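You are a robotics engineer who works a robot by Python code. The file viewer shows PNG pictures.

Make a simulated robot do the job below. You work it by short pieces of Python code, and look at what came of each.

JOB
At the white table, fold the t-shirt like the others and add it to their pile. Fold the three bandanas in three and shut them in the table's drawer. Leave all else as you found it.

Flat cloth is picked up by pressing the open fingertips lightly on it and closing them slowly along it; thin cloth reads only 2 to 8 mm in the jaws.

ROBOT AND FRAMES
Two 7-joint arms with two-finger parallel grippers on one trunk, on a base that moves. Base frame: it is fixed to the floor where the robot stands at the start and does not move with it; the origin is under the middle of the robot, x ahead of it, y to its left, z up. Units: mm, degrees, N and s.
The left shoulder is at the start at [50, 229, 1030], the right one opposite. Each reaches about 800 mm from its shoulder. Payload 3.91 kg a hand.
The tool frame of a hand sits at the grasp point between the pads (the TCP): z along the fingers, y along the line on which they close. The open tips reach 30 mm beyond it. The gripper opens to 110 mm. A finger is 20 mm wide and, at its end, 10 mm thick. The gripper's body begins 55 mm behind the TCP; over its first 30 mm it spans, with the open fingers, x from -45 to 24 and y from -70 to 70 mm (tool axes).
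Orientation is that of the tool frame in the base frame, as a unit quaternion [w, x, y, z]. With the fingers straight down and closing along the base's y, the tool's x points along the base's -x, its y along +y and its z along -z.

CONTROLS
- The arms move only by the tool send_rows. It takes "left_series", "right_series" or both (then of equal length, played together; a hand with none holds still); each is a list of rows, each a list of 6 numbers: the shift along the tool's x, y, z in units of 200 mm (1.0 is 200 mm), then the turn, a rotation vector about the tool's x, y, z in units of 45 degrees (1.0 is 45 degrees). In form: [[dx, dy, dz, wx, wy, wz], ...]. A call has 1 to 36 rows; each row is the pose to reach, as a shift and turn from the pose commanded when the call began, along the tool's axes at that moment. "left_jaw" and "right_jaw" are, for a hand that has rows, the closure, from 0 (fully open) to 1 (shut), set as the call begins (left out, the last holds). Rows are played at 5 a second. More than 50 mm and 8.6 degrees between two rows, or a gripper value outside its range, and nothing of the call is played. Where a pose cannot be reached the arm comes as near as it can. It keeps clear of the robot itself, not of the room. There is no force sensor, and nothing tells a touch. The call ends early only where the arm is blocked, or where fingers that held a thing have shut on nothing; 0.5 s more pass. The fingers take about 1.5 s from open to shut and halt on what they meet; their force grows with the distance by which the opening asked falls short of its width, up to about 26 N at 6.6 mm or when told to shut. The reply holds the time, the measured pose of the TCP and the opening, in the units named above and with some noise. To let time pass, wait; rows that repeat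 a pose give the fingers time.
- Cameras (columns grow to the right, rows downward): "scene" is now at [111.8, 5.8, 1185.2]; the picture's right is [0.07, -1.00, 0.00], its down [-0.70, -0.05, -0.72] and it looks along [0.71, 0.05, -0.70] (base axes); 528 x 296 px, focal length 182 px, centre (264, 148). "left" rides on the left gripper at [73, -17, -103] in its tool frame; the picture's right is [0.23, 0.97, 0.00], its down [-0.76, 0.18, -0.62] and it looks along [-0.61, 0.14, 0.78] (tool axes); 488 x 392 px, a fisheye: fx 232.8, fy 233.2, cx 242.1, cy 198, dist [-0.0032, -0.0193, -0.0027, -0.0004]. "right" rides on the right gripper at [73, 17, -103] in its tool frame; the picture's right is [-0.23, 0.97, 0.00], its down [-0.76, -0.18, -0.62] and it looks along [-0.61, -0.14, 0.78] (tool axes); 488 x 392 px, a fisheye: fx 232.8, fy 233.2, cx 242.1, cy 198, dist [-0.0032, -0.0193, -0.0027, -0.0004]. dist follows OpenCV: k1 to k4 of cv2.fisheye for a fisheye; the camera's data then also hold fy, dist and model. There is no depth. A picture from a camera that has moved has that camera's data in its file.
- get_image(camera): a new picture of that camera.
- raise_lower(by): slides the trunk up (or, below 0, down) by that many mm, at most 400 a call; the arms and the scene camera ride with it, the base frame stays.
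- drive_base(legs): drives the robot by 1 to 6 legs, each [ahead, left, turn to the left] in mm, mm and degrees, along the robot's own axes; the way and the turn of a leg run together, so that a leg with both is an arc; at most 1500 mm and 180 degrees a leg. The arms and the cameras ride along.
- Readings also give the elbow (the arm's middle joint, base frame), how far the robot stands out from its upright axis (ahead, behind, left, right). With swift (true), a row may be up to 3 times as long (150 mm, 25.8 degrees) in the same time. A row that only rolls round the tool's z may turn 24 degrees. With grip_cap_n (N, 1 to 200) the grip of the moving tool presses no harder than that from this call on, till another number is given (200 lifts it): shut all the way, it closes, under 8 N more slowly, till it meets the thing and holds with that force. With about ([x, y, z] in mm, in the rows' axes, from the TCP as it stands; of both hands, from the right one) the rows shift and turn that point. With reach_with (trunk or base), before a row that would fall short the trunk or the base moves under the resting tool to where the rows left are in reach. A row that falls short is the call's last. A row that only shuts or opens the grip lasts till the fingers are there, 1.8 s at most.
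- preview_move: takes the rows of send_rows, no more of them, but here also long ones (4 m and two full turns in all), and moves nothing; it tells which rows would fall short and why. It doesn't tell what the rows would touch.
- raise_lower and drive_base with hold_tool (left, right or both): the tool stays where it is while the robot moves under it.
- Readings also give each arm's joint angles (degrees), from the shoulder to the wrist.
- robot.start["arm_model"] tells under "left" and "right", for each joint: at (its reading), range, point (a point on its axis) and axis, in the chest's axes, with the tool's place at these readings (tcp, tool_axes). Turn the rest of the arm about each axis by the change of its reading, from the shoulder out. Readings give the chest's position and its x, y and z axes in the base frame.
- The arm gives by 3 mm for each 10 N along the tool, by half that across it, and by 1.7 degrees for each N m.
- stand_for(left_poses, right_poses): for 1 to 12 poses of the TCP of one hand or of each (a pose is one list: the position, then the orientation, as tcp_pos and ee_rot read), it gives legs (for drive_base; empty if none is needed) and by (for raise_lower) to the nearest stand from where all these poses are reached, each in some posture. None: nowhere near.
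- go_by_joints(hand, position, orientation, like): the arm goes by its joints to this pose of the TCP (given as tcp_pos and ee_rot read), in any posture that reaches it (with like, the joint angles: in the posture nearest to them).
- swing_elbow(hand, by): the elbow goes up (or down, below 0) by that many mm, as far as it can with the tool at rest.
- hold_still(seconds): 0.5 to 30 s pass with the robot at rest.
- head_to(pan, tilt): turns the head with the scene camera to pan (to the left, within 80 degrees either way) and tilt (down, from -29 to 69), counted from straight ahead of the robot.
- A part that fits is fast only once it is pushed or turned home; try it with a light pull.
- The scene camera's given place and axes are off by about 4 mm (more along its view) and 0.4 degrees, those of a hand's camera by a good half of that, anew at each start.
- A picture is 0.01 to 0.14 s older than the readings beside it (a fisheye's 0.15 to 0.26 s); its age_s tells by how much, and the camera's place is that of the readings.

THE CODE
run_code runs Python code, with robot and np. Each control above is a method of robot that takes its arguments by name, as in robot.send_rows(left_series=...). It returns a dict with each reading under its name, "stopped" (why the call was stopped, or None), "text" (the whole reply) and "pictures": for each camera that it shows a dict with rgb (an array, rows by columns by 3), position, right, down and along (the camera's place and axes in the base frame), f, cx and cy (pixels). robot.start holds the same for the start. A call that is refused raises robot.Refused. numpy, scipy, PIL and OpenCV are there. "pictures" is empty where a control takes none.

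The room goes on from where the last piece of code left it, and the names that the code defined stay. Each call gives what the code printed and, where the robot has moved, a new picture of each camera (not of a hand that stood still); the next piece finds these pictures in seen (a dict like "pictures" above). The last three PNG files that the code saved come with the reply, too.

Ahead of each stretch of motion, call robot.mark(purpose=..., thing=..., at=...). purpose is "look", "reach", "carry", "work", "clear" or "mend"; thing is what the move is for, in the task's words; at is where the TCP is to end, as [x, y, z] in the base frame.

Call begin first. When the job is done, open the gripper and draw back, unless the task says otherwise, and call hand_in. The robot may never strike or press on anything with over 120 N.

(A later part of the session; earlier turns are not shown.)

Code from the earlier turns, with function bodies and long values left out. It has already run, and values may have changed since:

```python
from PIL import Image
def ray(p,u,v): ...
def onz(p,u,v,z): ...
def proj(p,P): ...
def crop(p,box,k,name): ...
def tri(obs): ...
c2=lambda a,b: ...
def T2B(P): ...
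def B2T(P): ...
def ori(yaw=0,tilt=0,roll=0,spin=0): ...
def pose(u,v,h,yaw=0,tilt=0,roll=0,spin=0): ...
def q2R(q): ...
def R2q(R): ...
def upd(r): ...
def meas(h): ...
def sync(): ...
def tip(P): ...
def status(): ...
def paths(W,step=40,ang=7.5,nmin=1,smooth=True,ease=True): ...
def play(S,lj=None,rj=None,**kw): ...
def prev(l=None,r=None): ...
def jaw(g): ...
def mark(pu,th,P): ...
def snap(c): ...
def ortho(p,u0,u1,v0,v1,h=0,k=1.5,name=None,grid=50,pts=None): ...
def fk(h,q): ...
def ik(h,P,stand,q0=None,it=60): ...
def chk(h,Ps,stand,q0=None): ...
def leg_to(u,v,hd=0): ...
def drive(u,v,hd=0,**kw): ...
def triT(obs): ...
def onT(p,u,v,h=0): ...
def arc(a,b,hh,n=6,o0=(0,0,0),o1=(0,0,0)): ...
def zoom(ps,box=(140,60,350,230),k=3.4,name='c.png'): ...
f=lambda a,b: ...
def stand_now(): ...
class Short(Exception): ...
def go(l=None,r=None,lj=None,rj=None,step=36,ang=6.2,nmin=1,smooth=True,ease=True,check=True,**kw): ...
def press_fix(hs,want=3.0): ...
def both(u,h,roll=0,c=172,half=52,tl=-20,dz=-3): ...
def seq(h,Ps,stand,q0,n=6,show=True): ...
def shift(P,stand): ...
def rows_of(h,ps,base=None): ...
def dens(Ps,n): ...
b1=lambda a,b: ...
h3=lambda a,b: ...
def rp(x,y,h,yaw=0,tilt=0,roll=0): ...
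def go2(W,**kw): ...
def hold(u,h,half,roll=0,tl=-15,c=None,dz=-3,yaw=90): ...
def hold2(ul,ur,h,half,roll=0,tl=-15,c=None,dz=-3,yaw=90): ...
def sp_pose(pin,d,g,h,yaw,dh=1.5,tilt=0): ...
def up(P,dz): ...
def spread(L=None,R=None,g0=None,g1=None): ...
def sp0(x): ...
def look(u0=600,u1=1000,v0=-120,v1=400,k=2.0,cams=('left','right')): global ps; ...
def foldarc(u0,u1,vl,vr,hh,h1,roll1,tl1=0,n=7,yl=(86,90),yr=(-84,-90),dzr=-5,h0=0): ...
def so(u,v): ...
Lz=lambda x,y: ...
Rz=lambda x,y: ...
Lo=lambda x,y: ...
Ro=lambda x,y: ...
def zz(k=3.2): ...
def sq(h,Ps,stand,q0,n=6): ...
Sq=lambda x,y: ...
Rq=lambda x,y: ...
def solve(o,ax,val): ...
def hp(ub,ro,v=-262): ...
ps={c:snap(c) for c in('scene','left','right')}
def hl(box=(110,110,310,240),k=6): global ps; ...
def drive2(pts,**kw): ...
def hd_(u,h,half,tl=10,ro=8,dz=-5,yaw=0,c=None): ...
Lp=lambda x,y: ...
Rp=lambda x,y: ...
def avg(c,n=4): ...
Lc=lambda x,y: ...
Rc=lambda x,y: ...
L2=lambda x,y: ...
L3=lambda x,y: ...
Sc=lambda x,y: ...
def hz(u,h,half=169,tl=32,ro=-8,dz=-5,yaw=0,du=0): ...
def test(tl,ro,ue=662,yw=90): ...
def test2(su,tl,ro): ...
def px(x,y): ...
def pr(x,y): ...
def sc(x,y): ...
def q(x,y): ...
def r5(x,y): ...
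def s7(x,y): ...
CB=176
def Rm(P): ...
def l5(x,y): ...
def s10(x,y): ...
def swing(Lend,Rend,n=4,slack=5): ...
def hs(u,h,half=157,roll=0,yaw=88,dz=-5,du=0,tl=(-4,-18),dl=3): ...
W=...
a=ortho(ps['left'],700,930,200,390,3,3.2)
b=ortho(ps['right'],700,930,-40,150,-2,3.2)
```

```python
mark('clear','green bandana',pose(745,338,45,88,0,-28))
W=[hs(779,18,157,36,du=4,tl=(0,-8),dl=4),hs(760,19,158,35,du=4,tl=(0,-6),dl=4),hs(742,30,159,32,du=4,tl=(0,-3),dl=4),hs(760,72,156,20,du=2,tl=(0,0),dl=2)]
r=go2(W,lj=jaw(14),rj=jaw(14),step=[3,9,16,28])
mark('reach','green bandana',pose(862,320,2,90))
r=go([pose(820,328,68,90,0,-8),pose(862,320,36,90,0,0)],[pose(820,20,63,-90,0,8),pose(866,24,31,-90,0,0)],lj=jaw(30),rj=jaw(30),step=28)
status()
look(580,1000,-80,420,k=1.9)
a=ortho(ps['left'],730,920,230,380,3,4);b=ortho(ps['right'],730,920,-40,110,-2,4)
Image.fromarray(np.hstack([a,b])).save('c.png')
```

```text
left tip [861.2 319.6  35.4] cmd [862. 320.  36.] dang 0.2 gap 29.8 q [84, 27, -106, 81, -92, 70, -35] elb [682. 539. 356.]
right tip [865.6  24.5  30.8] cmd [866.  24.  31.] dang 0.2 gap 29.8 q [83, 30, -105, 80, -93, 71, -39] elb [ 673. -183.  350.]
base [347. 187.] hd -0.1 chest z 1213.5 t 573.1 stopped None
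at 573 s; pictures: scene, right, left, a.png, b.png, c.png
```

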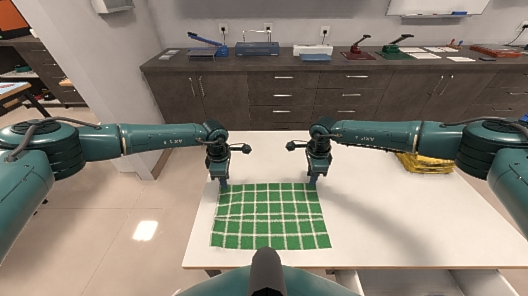

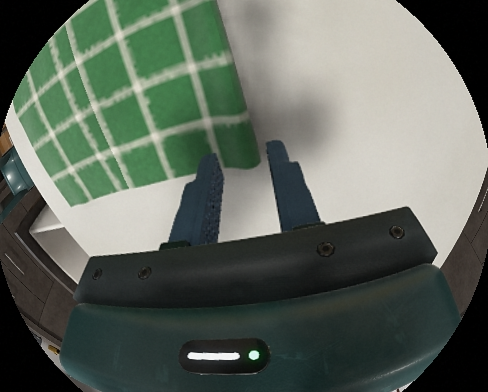

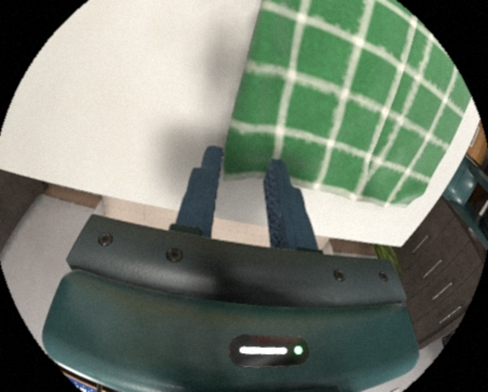

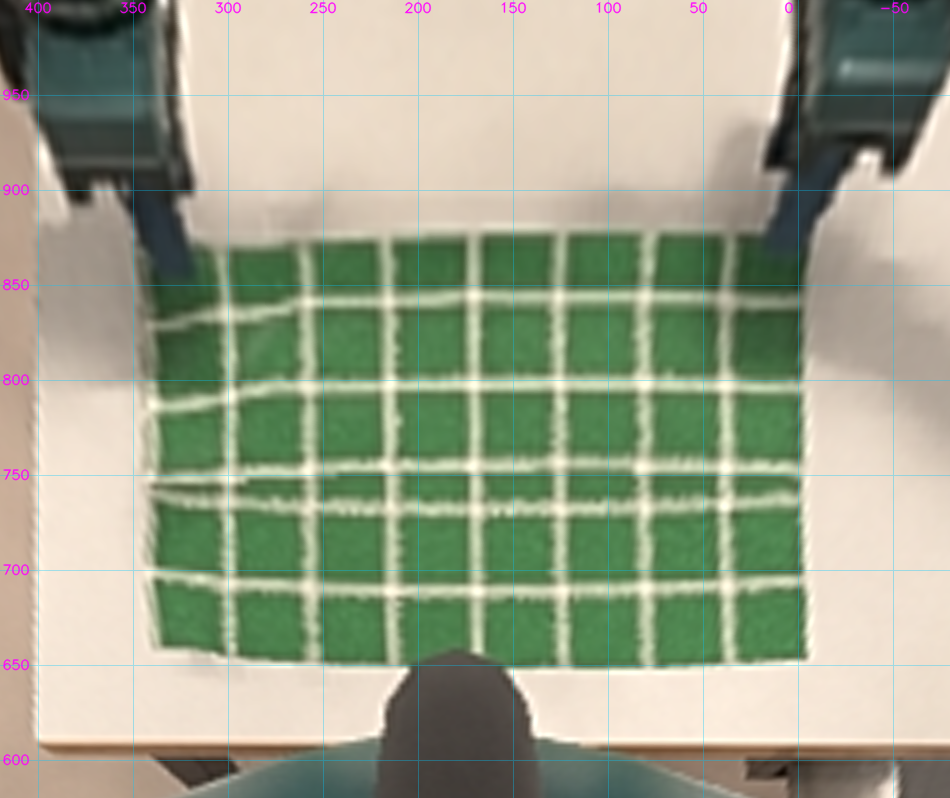

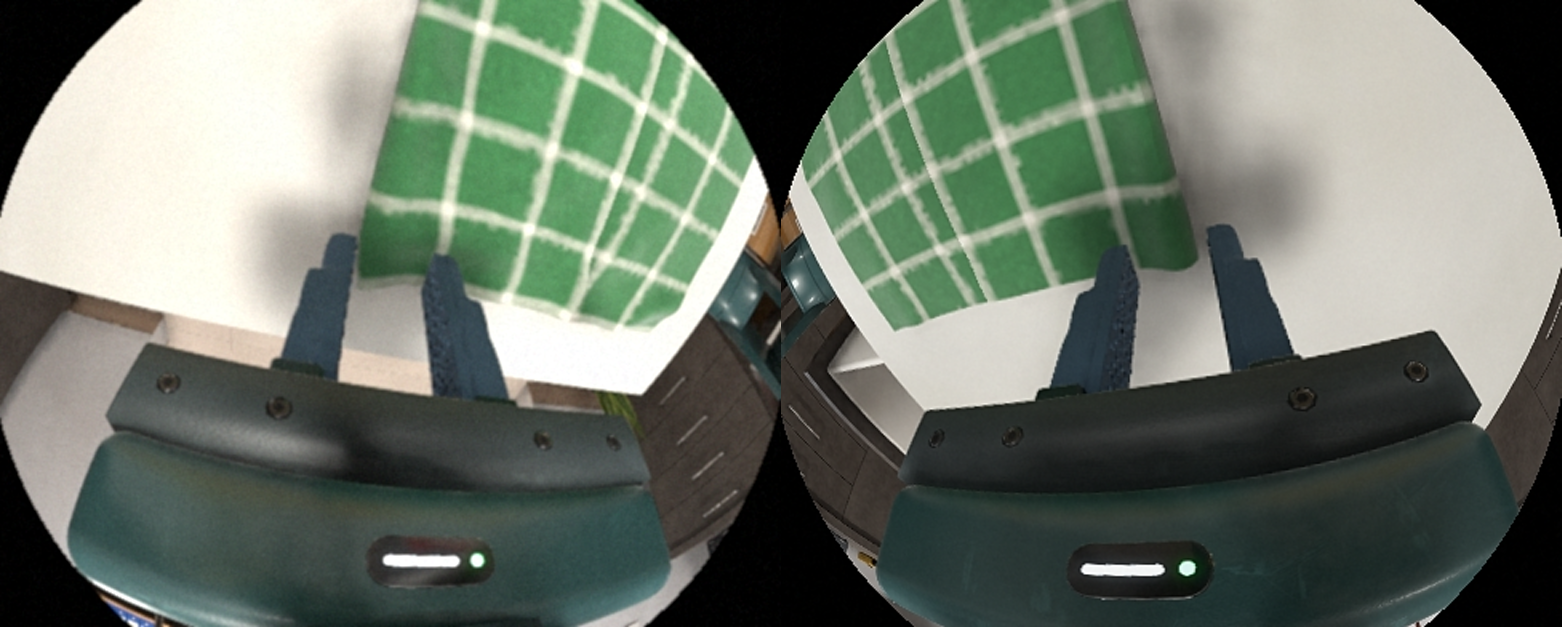

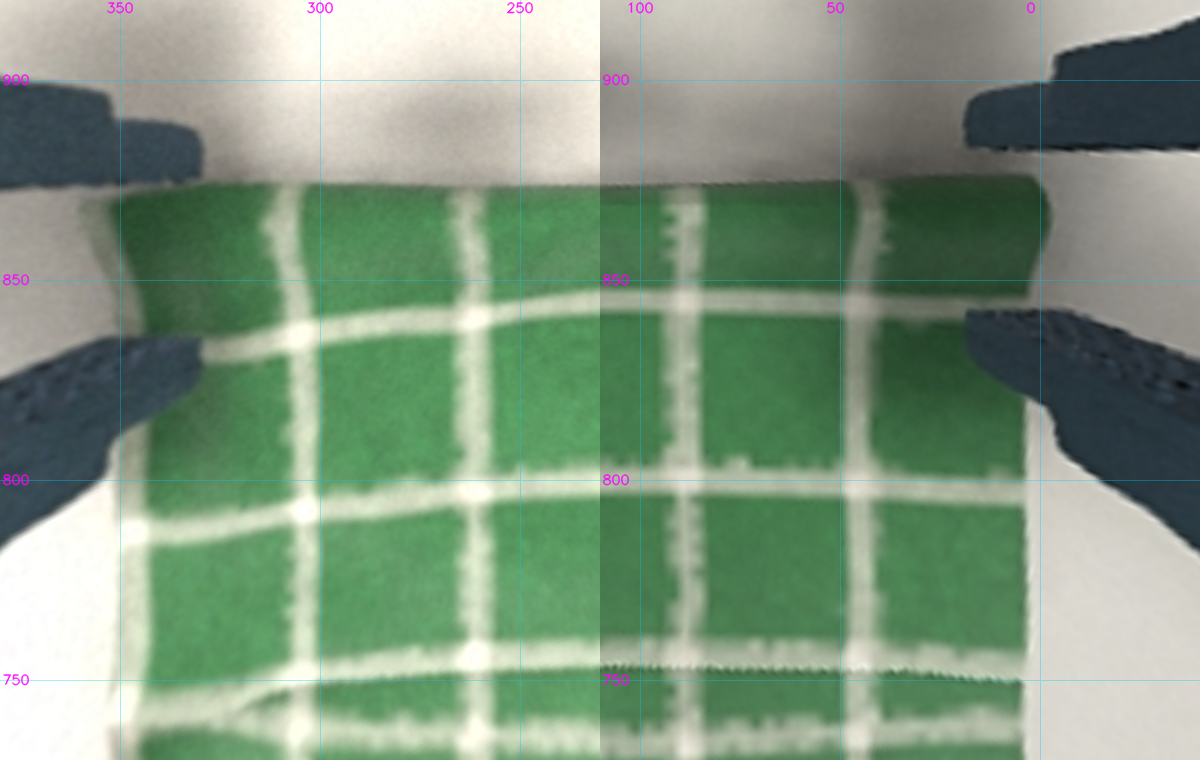

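```python
Lw=[pose(862,324,16,90,0,0),pose(862,324,0.8,90,0,0)]
Rw=[pose(864,26,10,-90,0,0),pose(864,26,-7.5,-90,0,0)]
r=go(Lw,Rw,step=[12,7])
status()
hl((180,140,360,260),6);zz()
```

```text
left tip [861.6 324.1   3. ] cmd [862.  324.    0.8] dang 0.1 gap 29.8 q [81, 26, -107, 78, -94, 67, -37] elb [681. 534. 339.]
right tip [863.1  26.4  -4.5] cmd [864.   26.   -7.5] dang 0.2 gap 29.8 q [80, 28, -107, 77, -94, 67, -40] elb [ 674. -173.  335.]
base [347. 187.] hd -0.1 chest z 1214.8 t 574.4 stopped None
at 575 s; pictures: scene, right, left, c.png, b.png
```

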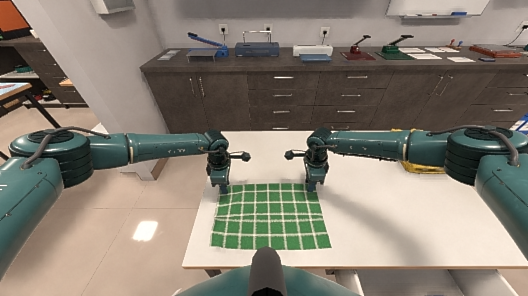

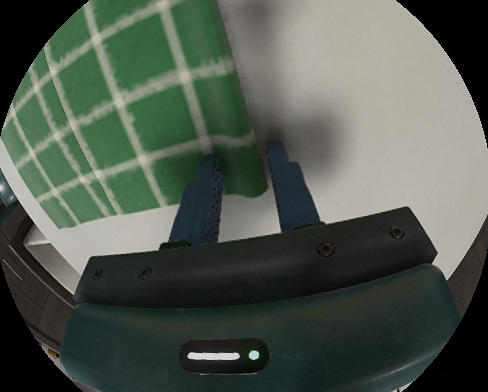

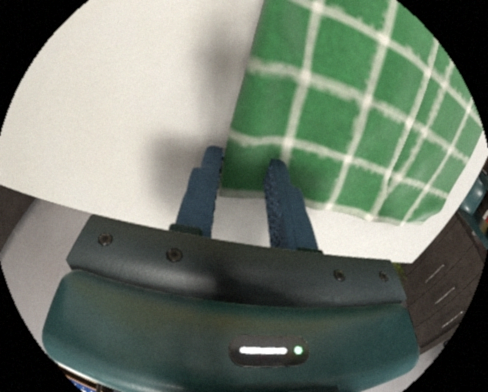

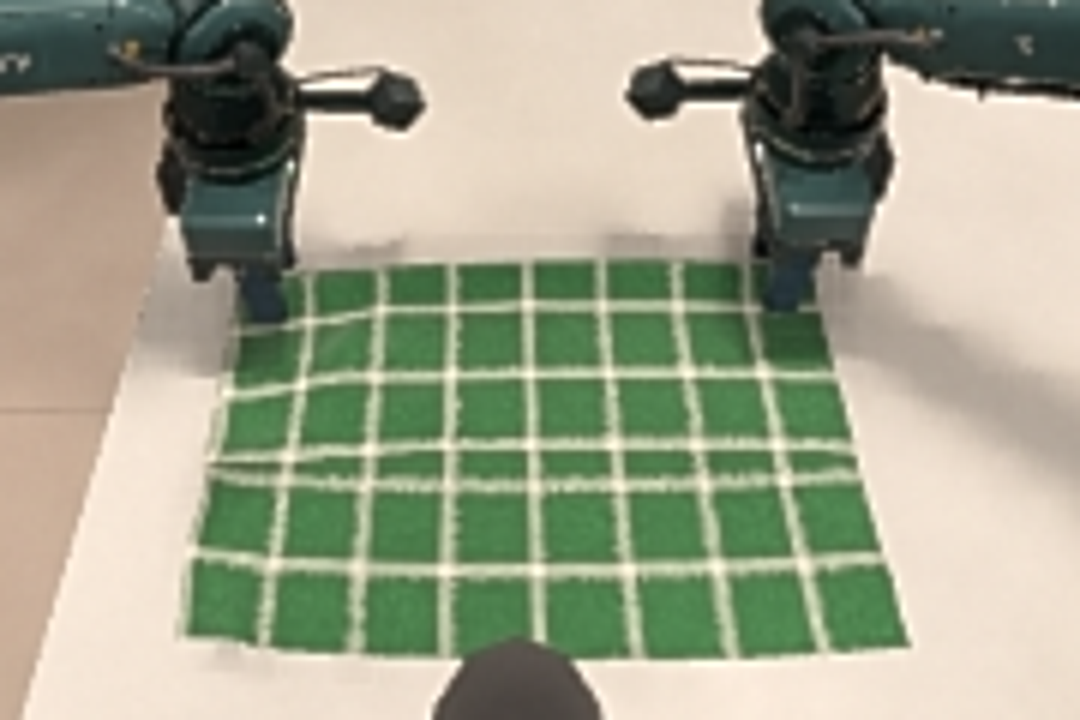

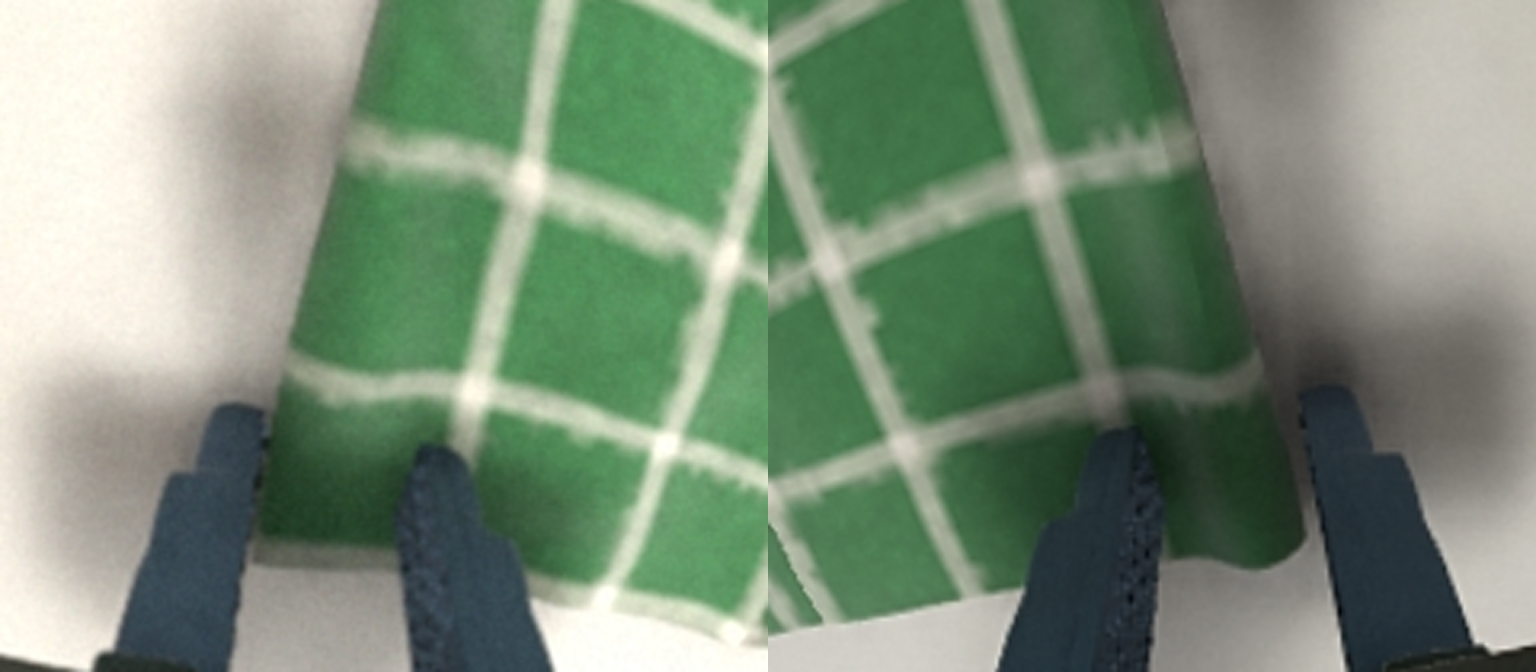

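```python
S={'left':[pose(862+d,324,1.0,90,0,0) for d in (1,2,3,3)],'right':[pose(864+d,26,-6.8,-90,0,0) for d in (1,2,3,3)]}
r=play(S,lj=1,rj=1,grip_cap_n=22)
status()
hl((180,140,360,260),6);zz()
```

```text
left tip [864.2 323.6   3.6] cmd [865. 324.   1.] dang 0.3 gap 2.2 q [81, 26, -107, 76, -93, 68, -38] elb [682. 532. 339.]
right tip [866.8  26.6  -4.4] cmd [867.   26.   -6.8] dang 0.2 gap 2.0 q [80, 28, -107, 76, -94, 67, -40] elb [ 675. -170.  334.]
base [347. 187.] hd -0.1 chest z 1214.4 t 575.8 stopped None
at 576 s; pictures: scene, right, left, c.png, b.png
```

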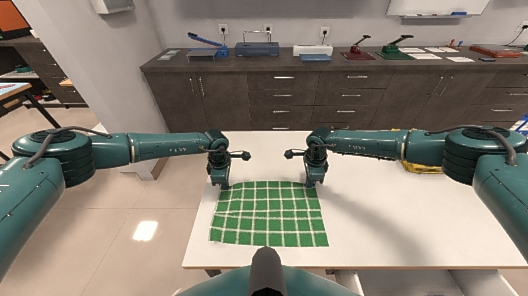

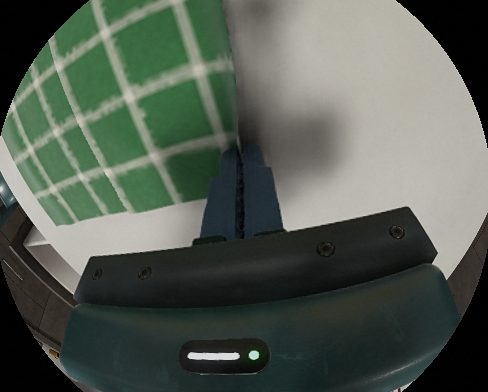

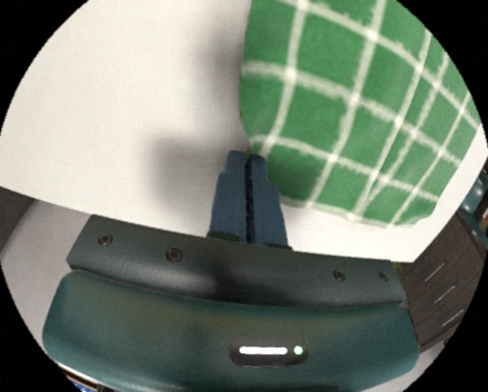

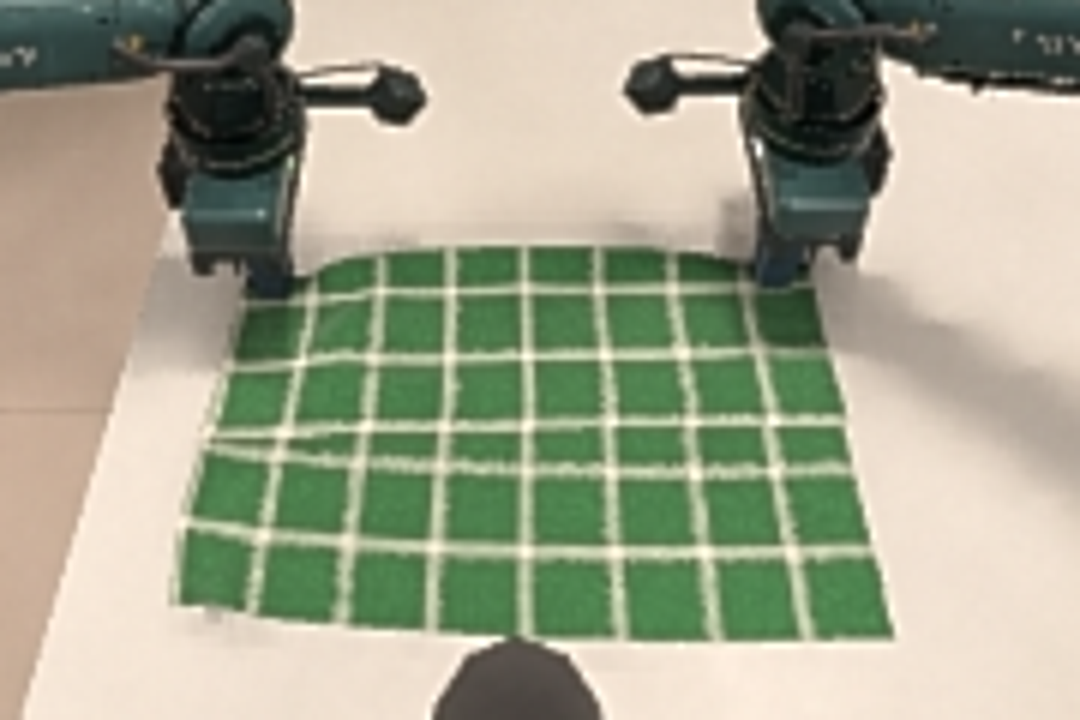

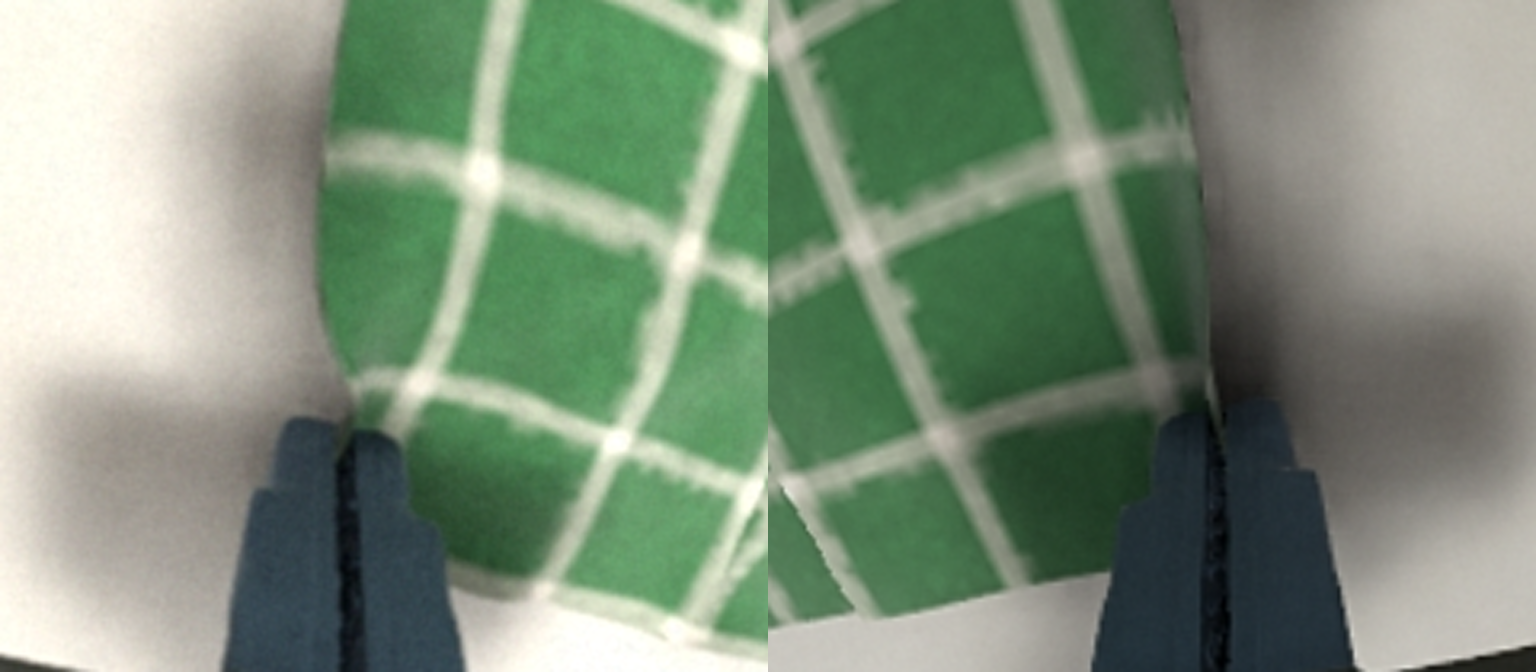

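```python
mark('work','green bandana',pose(803,324,118,90,7,-18))
Lw=[pose(864,324,22,90,0,-2),pose(845,324,78,90,4,-9),pose(803,325,118,90,7,-18)]
Rw=[pose(865,26,14,-90,0,2),pose(840,25,72,-91,4,9),pose(792,25,113,-92,7,18)]
r=go(Lw,Rw,step=22,grip_cap_n=26)
status()
look(600,1000,-80,420,k=1.9)
crop(ps['scene'],(180,150,360,260),7,'c.png')
```

```text
left tip [802.7 324.9 117.9] cmd [803. 325. 118.] dang 0.3 gap 2.0 q [97, 35, -110, 115, -111, 77, -6] elb [662. 577. 415.]
right tip [791.5  25.3 113.7] cmd [792.  25. 113.] dang 0.1 gap 2.0 q [95, 39, -109, 118, -114, 79, -6] elb [ 649. -225.  404.]
base [347. 187.] hd -0.1 chest z 1213.8 t 577.7 stopped None
at 580 s; pictures: scene, right, left, a.png, b.png, c.png
```

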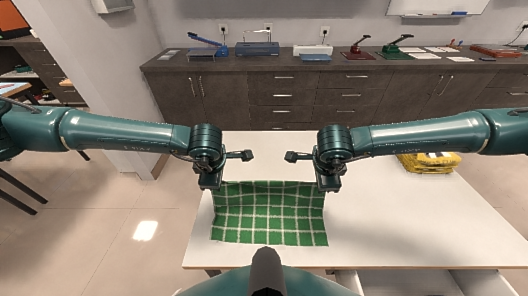

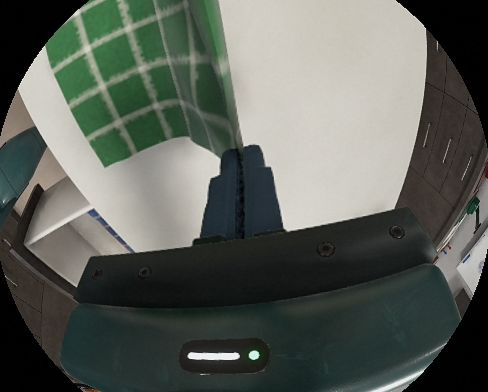

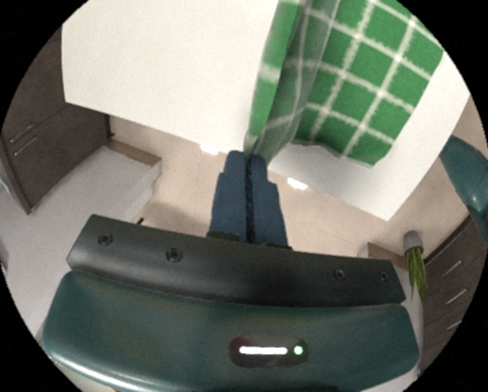

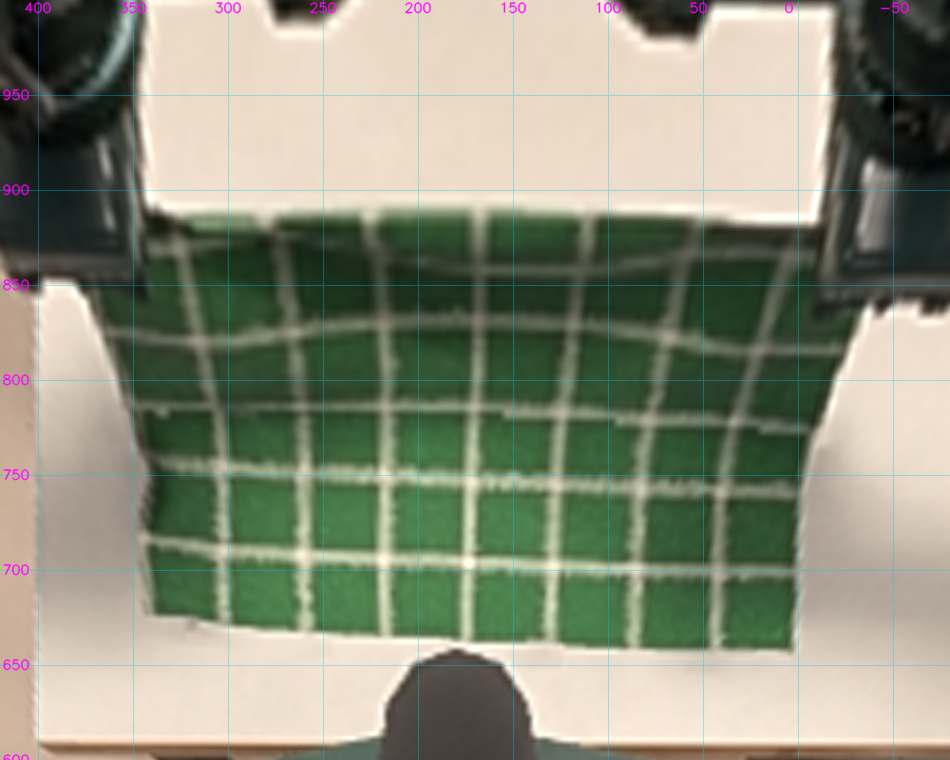

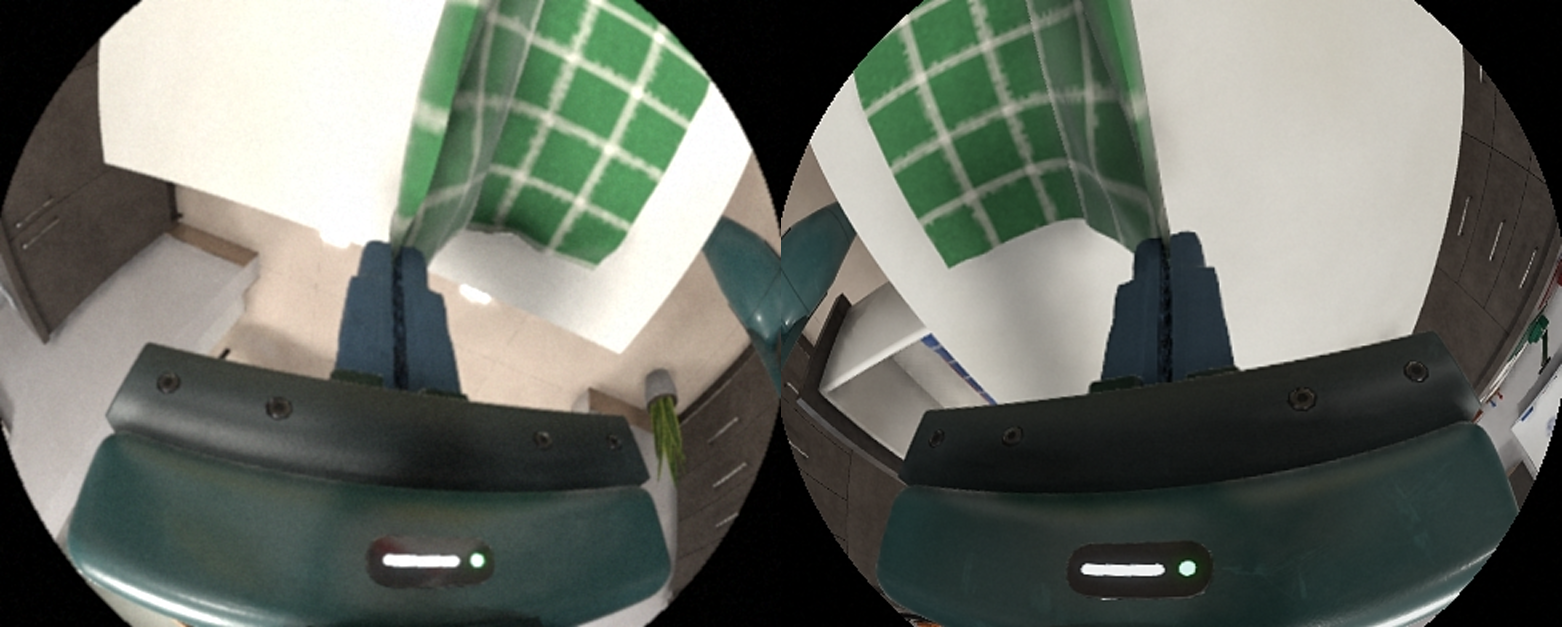

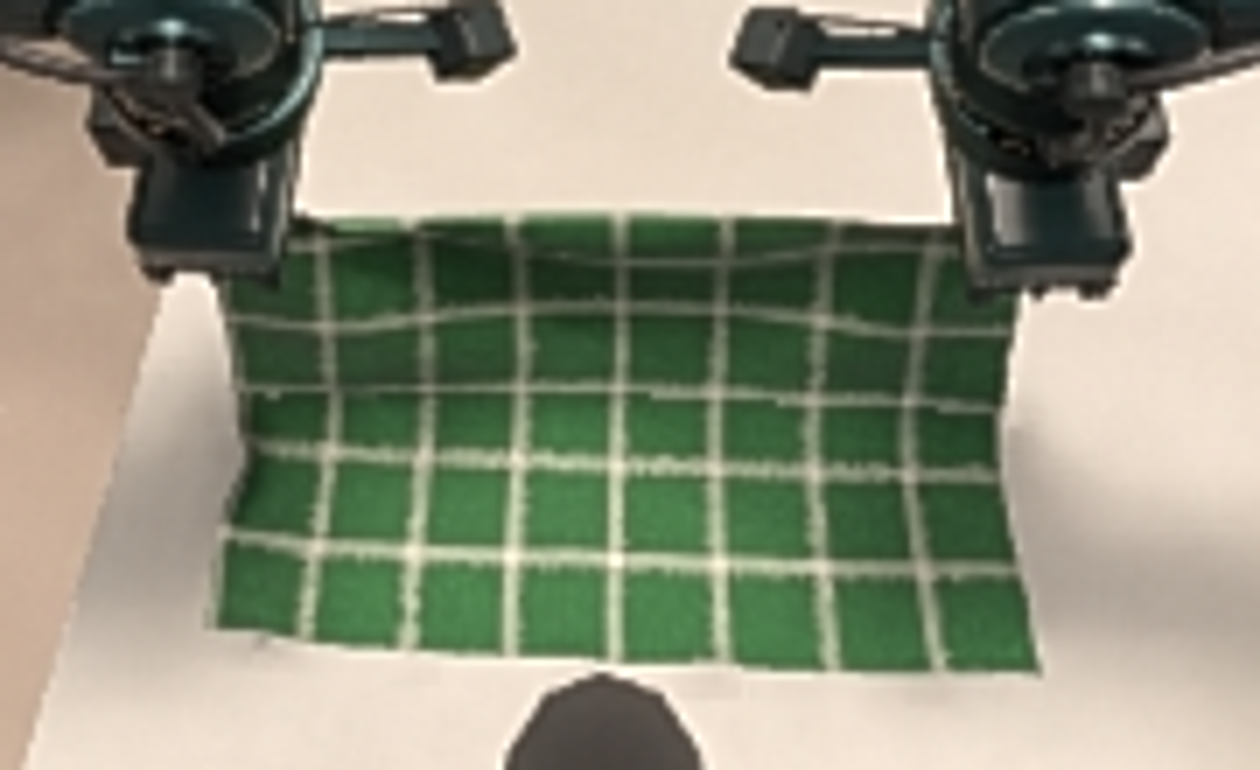

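```python
mark('work','green bandana',pose(694,323,17,88,13,-34))
Lw=[pose(762,324,98,89,9,-24),pose(720,323,58,88,12,-30),pose(694,323,17,88,13,-34)]
Rw=[pose(749,24,93,-92,9,24),pose(705,23,53,-92,12,30),pose(678,23,12,-92,13,34)]
L2=[pose(687,323,15,88,13,-34),pose(670,323,15,88,13,-33),pose(656,325,30,88,13,-28)]
R2=[pose(671,23,10,-92,13,34),pose(654,23,10,-92,13,33),pose(641,21,25,-92,13,28)]
t=prev(l=Lw+L2,r=Rw+R2)
assert 'short' not in t['text']
r=go(Lw,Rw,step=18)
status()
look(600,900,-80,420,k=1.9)
a=ortho(ps['left'],620,830,210,380,3,3.5);b=ortho(ps['right'],620,830,-40,130,-2,3.5)
Image.fromarray(np.hstack([a,b])).save('c.png')
```

```text
every row is in reach
left tip [693.3 323.1  16.7] cmd [694. 323.  17.] dang 0.2 gap 2.2 q [80, 25, -129, 131, -153, 92, 26] elb [680. 532. 328.]
right tip [677.6  23.9  12. ] cmd [678.  23.  12.] dang 0.2 gap 2.0 q [77, 29, -129, 133, -156, 95, 28] elb [ 666. -182.  315.]
base [347. 187.] hd -0.1 chest z 1214.1 t 583.9 stopped None
at 584 s; pictures: scene, right, left, a.png, b.png, c.png
```

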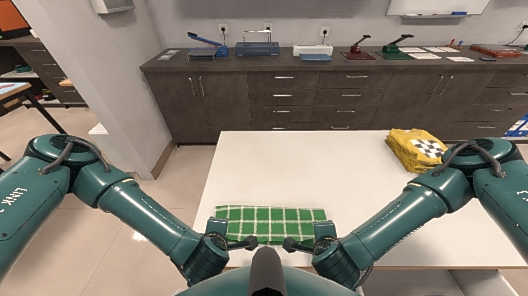

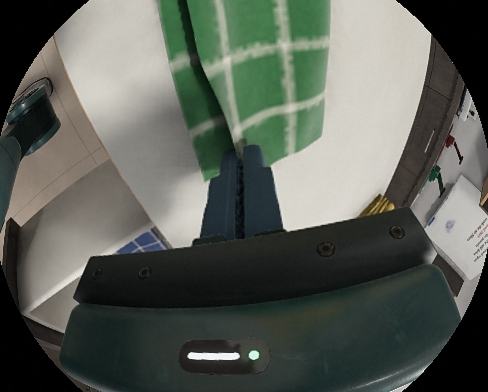

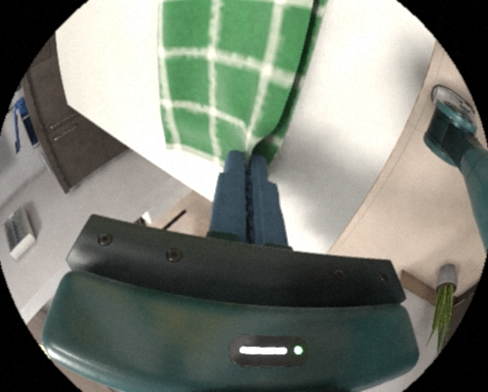

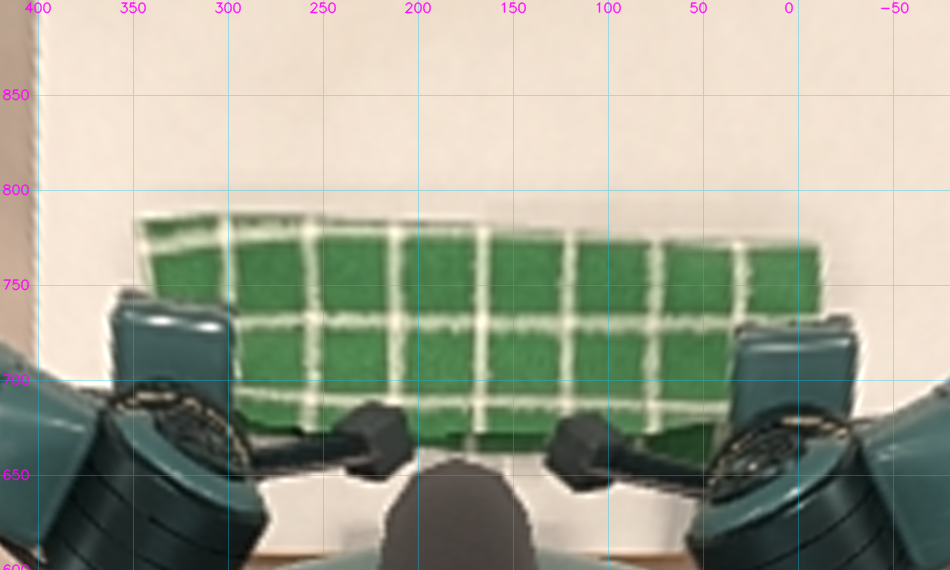

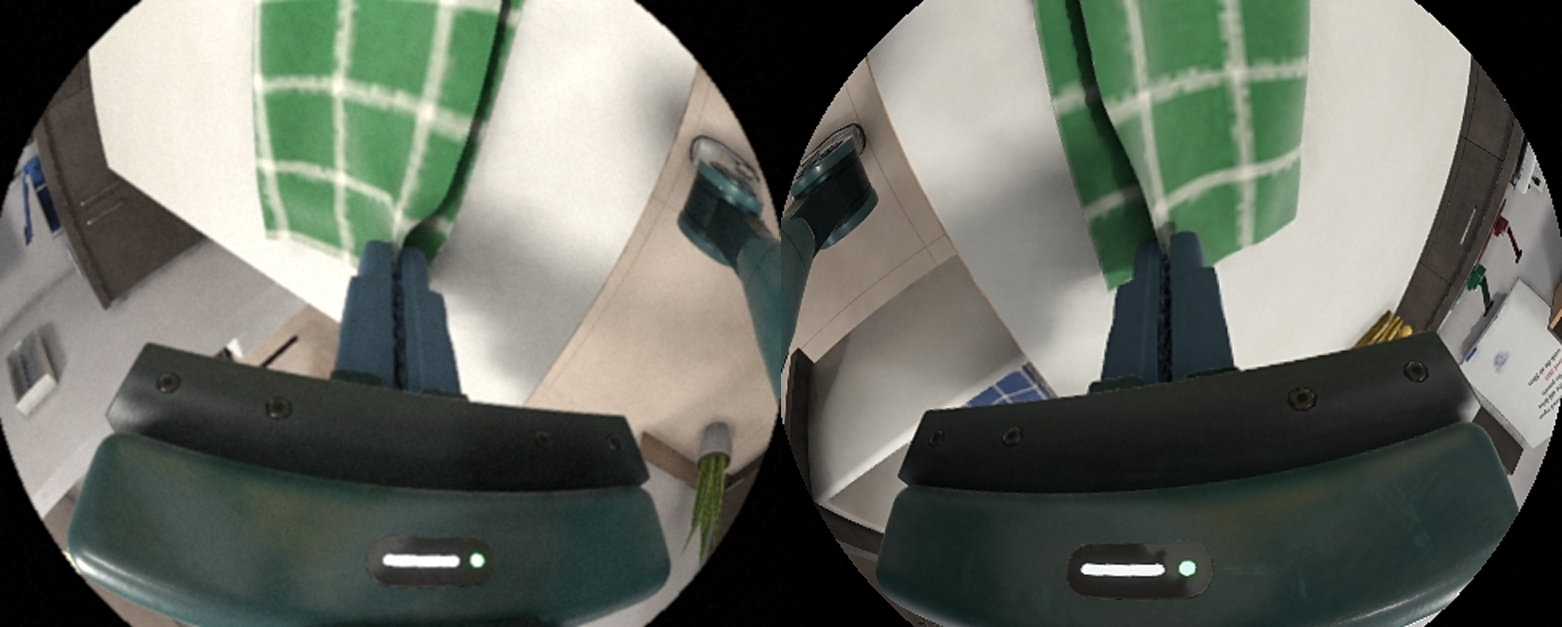

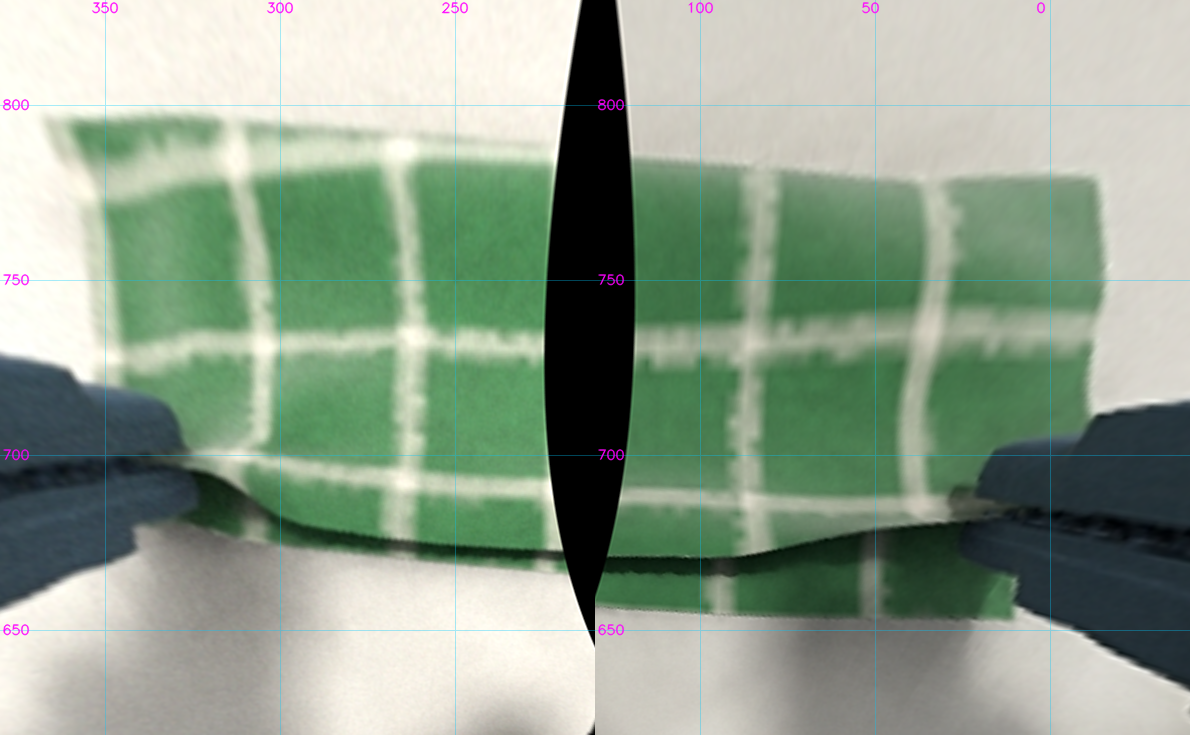

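```python
r=go([pose(690,327,15,88,13,-34)],[pose(669,28,10,-92,13,34)],nmin=2)
mark('clear','green bandana',pose(690,325,60,45,10,-8))
L2=[pose(686,327,15,88,13,-34),pose(670,327,15,88,13,-33),pose(657,328,30,88,13,-28),pose(672,328,62,70,11,-14),pose(705,326,58,32,10,-6)]
R2=[pose(665,28,10,-92,13,34),pose(651,28,10,-92,13,33),pose(640,26,25,-92,13,28),pose(656,22,57,-74,11,14),pose(690,22,53,-38,10,6)]
r=go(L2,R2,lj=jaw(14),rj=jaw(14),step=[4,9,18,30,30],ang=7.5,grip_cap_n=200)
mark('reach','green bandana',pose(728,325,3,-3,10,-3))
r=go([pose(728,326,30,-3,10,-3)],[pose(712,25,25,-3,10,3)],lj=jaw(54),rj=jaw(54),ang=7.5)
status()
look(600,900,-80,420,k=1.9)
a=ortho(ps['left'],630,810,230,400,4,3.5);b=ortho(ps['right'],630,810,-60,110,-1,3.5)
Image.fromarray(np.hstack([a,b])).save('c.png')
```

```text
left tip [727.7 326.   29.7] cmd [728. 326.  30.] dang 0.1 gap 54.1 q [95, 39, -126, 122, -117, 56, -91] elb [652. 594. 401.]
right tip [712.2  25.2  25. ] cmd [712.  25.  25.] dang 0.2 gap 54.0 q [93, 43, -125, 125, -120, 59, -86] elb [ 635. -245.  389.]
base [347. 187.] hd -0.1 chest z 1213.8 t 589.9 stopped None
at 590 s; pictures: scene, right, left, a.png, b.png, c.png
```

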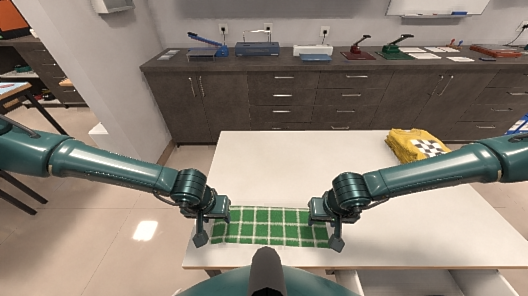

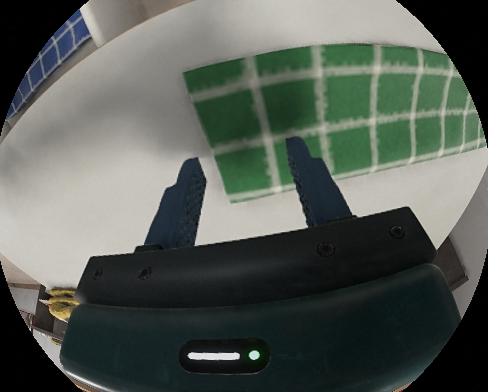

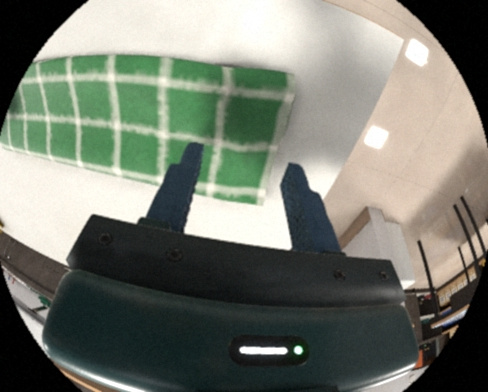

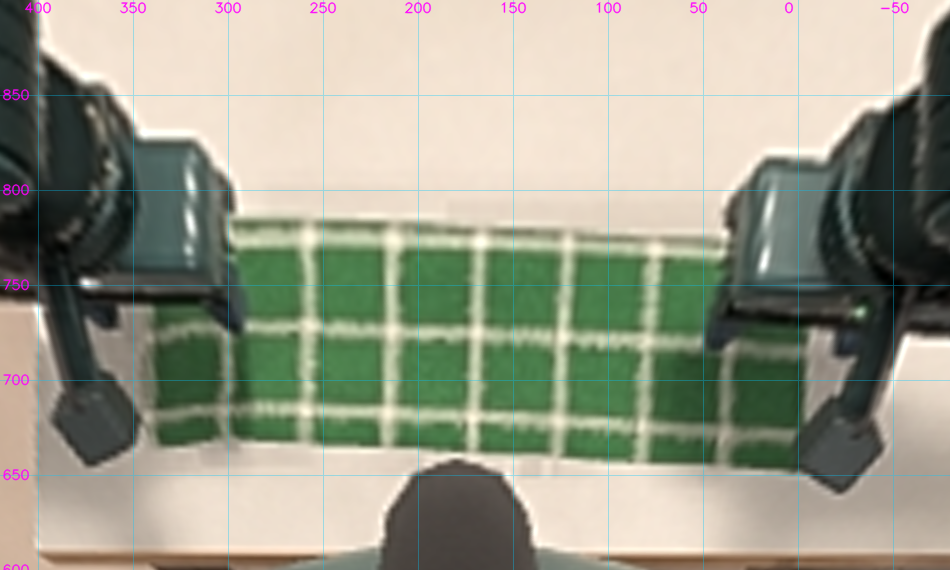

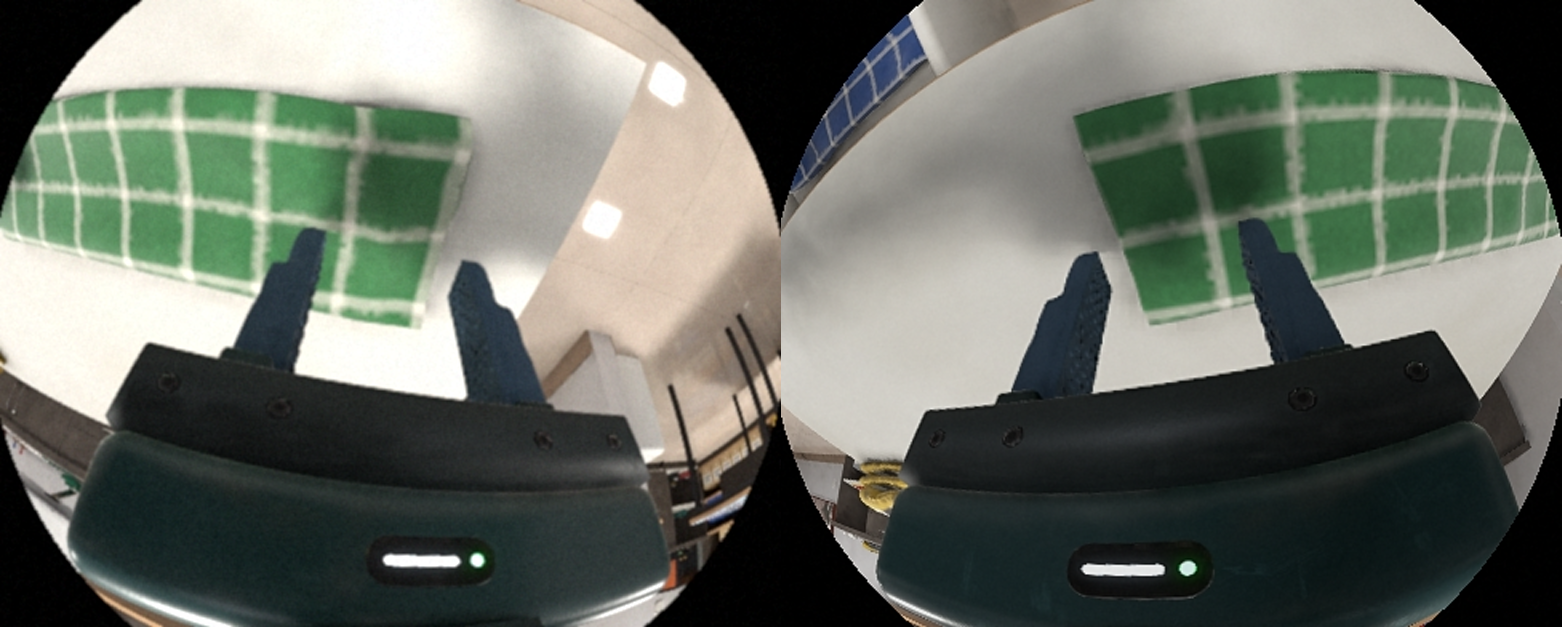

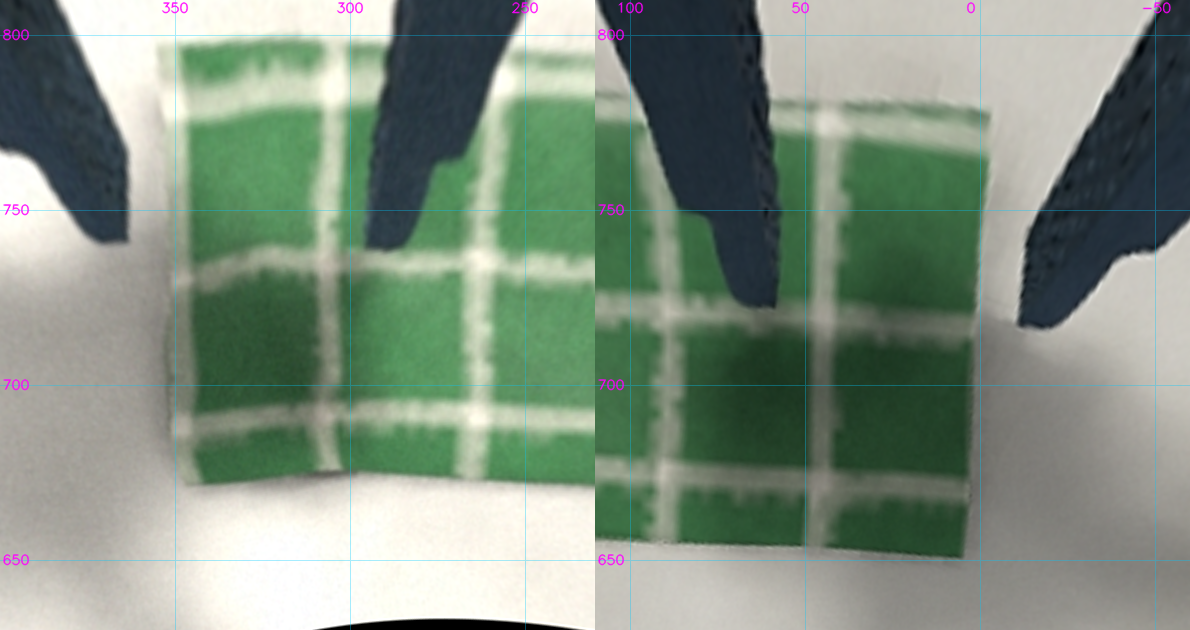

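```python
r=go([pose(730,329,12,-3,10,-3),pose(730,329,0,-3,10,-3)],[pose(711,24,7,-3,10,3),pose(711,24,-5,-3,10,3)],step=[10,6],nmin=3)
status()
hl((180,160,360,270),6)
```

```text
left tip [729.4 329.1   2.5] cmd [730. 329.   0.] dang 0.3 gap 53.8 q [89, 39, -124, 118, -121, 56, -92] elb [650. 597. 373.]
right tip [710.9  24.3  -1.7] cmd [711.  24.  -5.] dang 0.3 gap 54.0 q [89, 42, -126, 122, -125, 57, -84] elb [ 639. -238.  372.]
base [347. 186.] hd -0.1 chest z 1213.9 t 591.0 stopped None
at 591 s; pictures: scene, right, left, b.png, c.png
```

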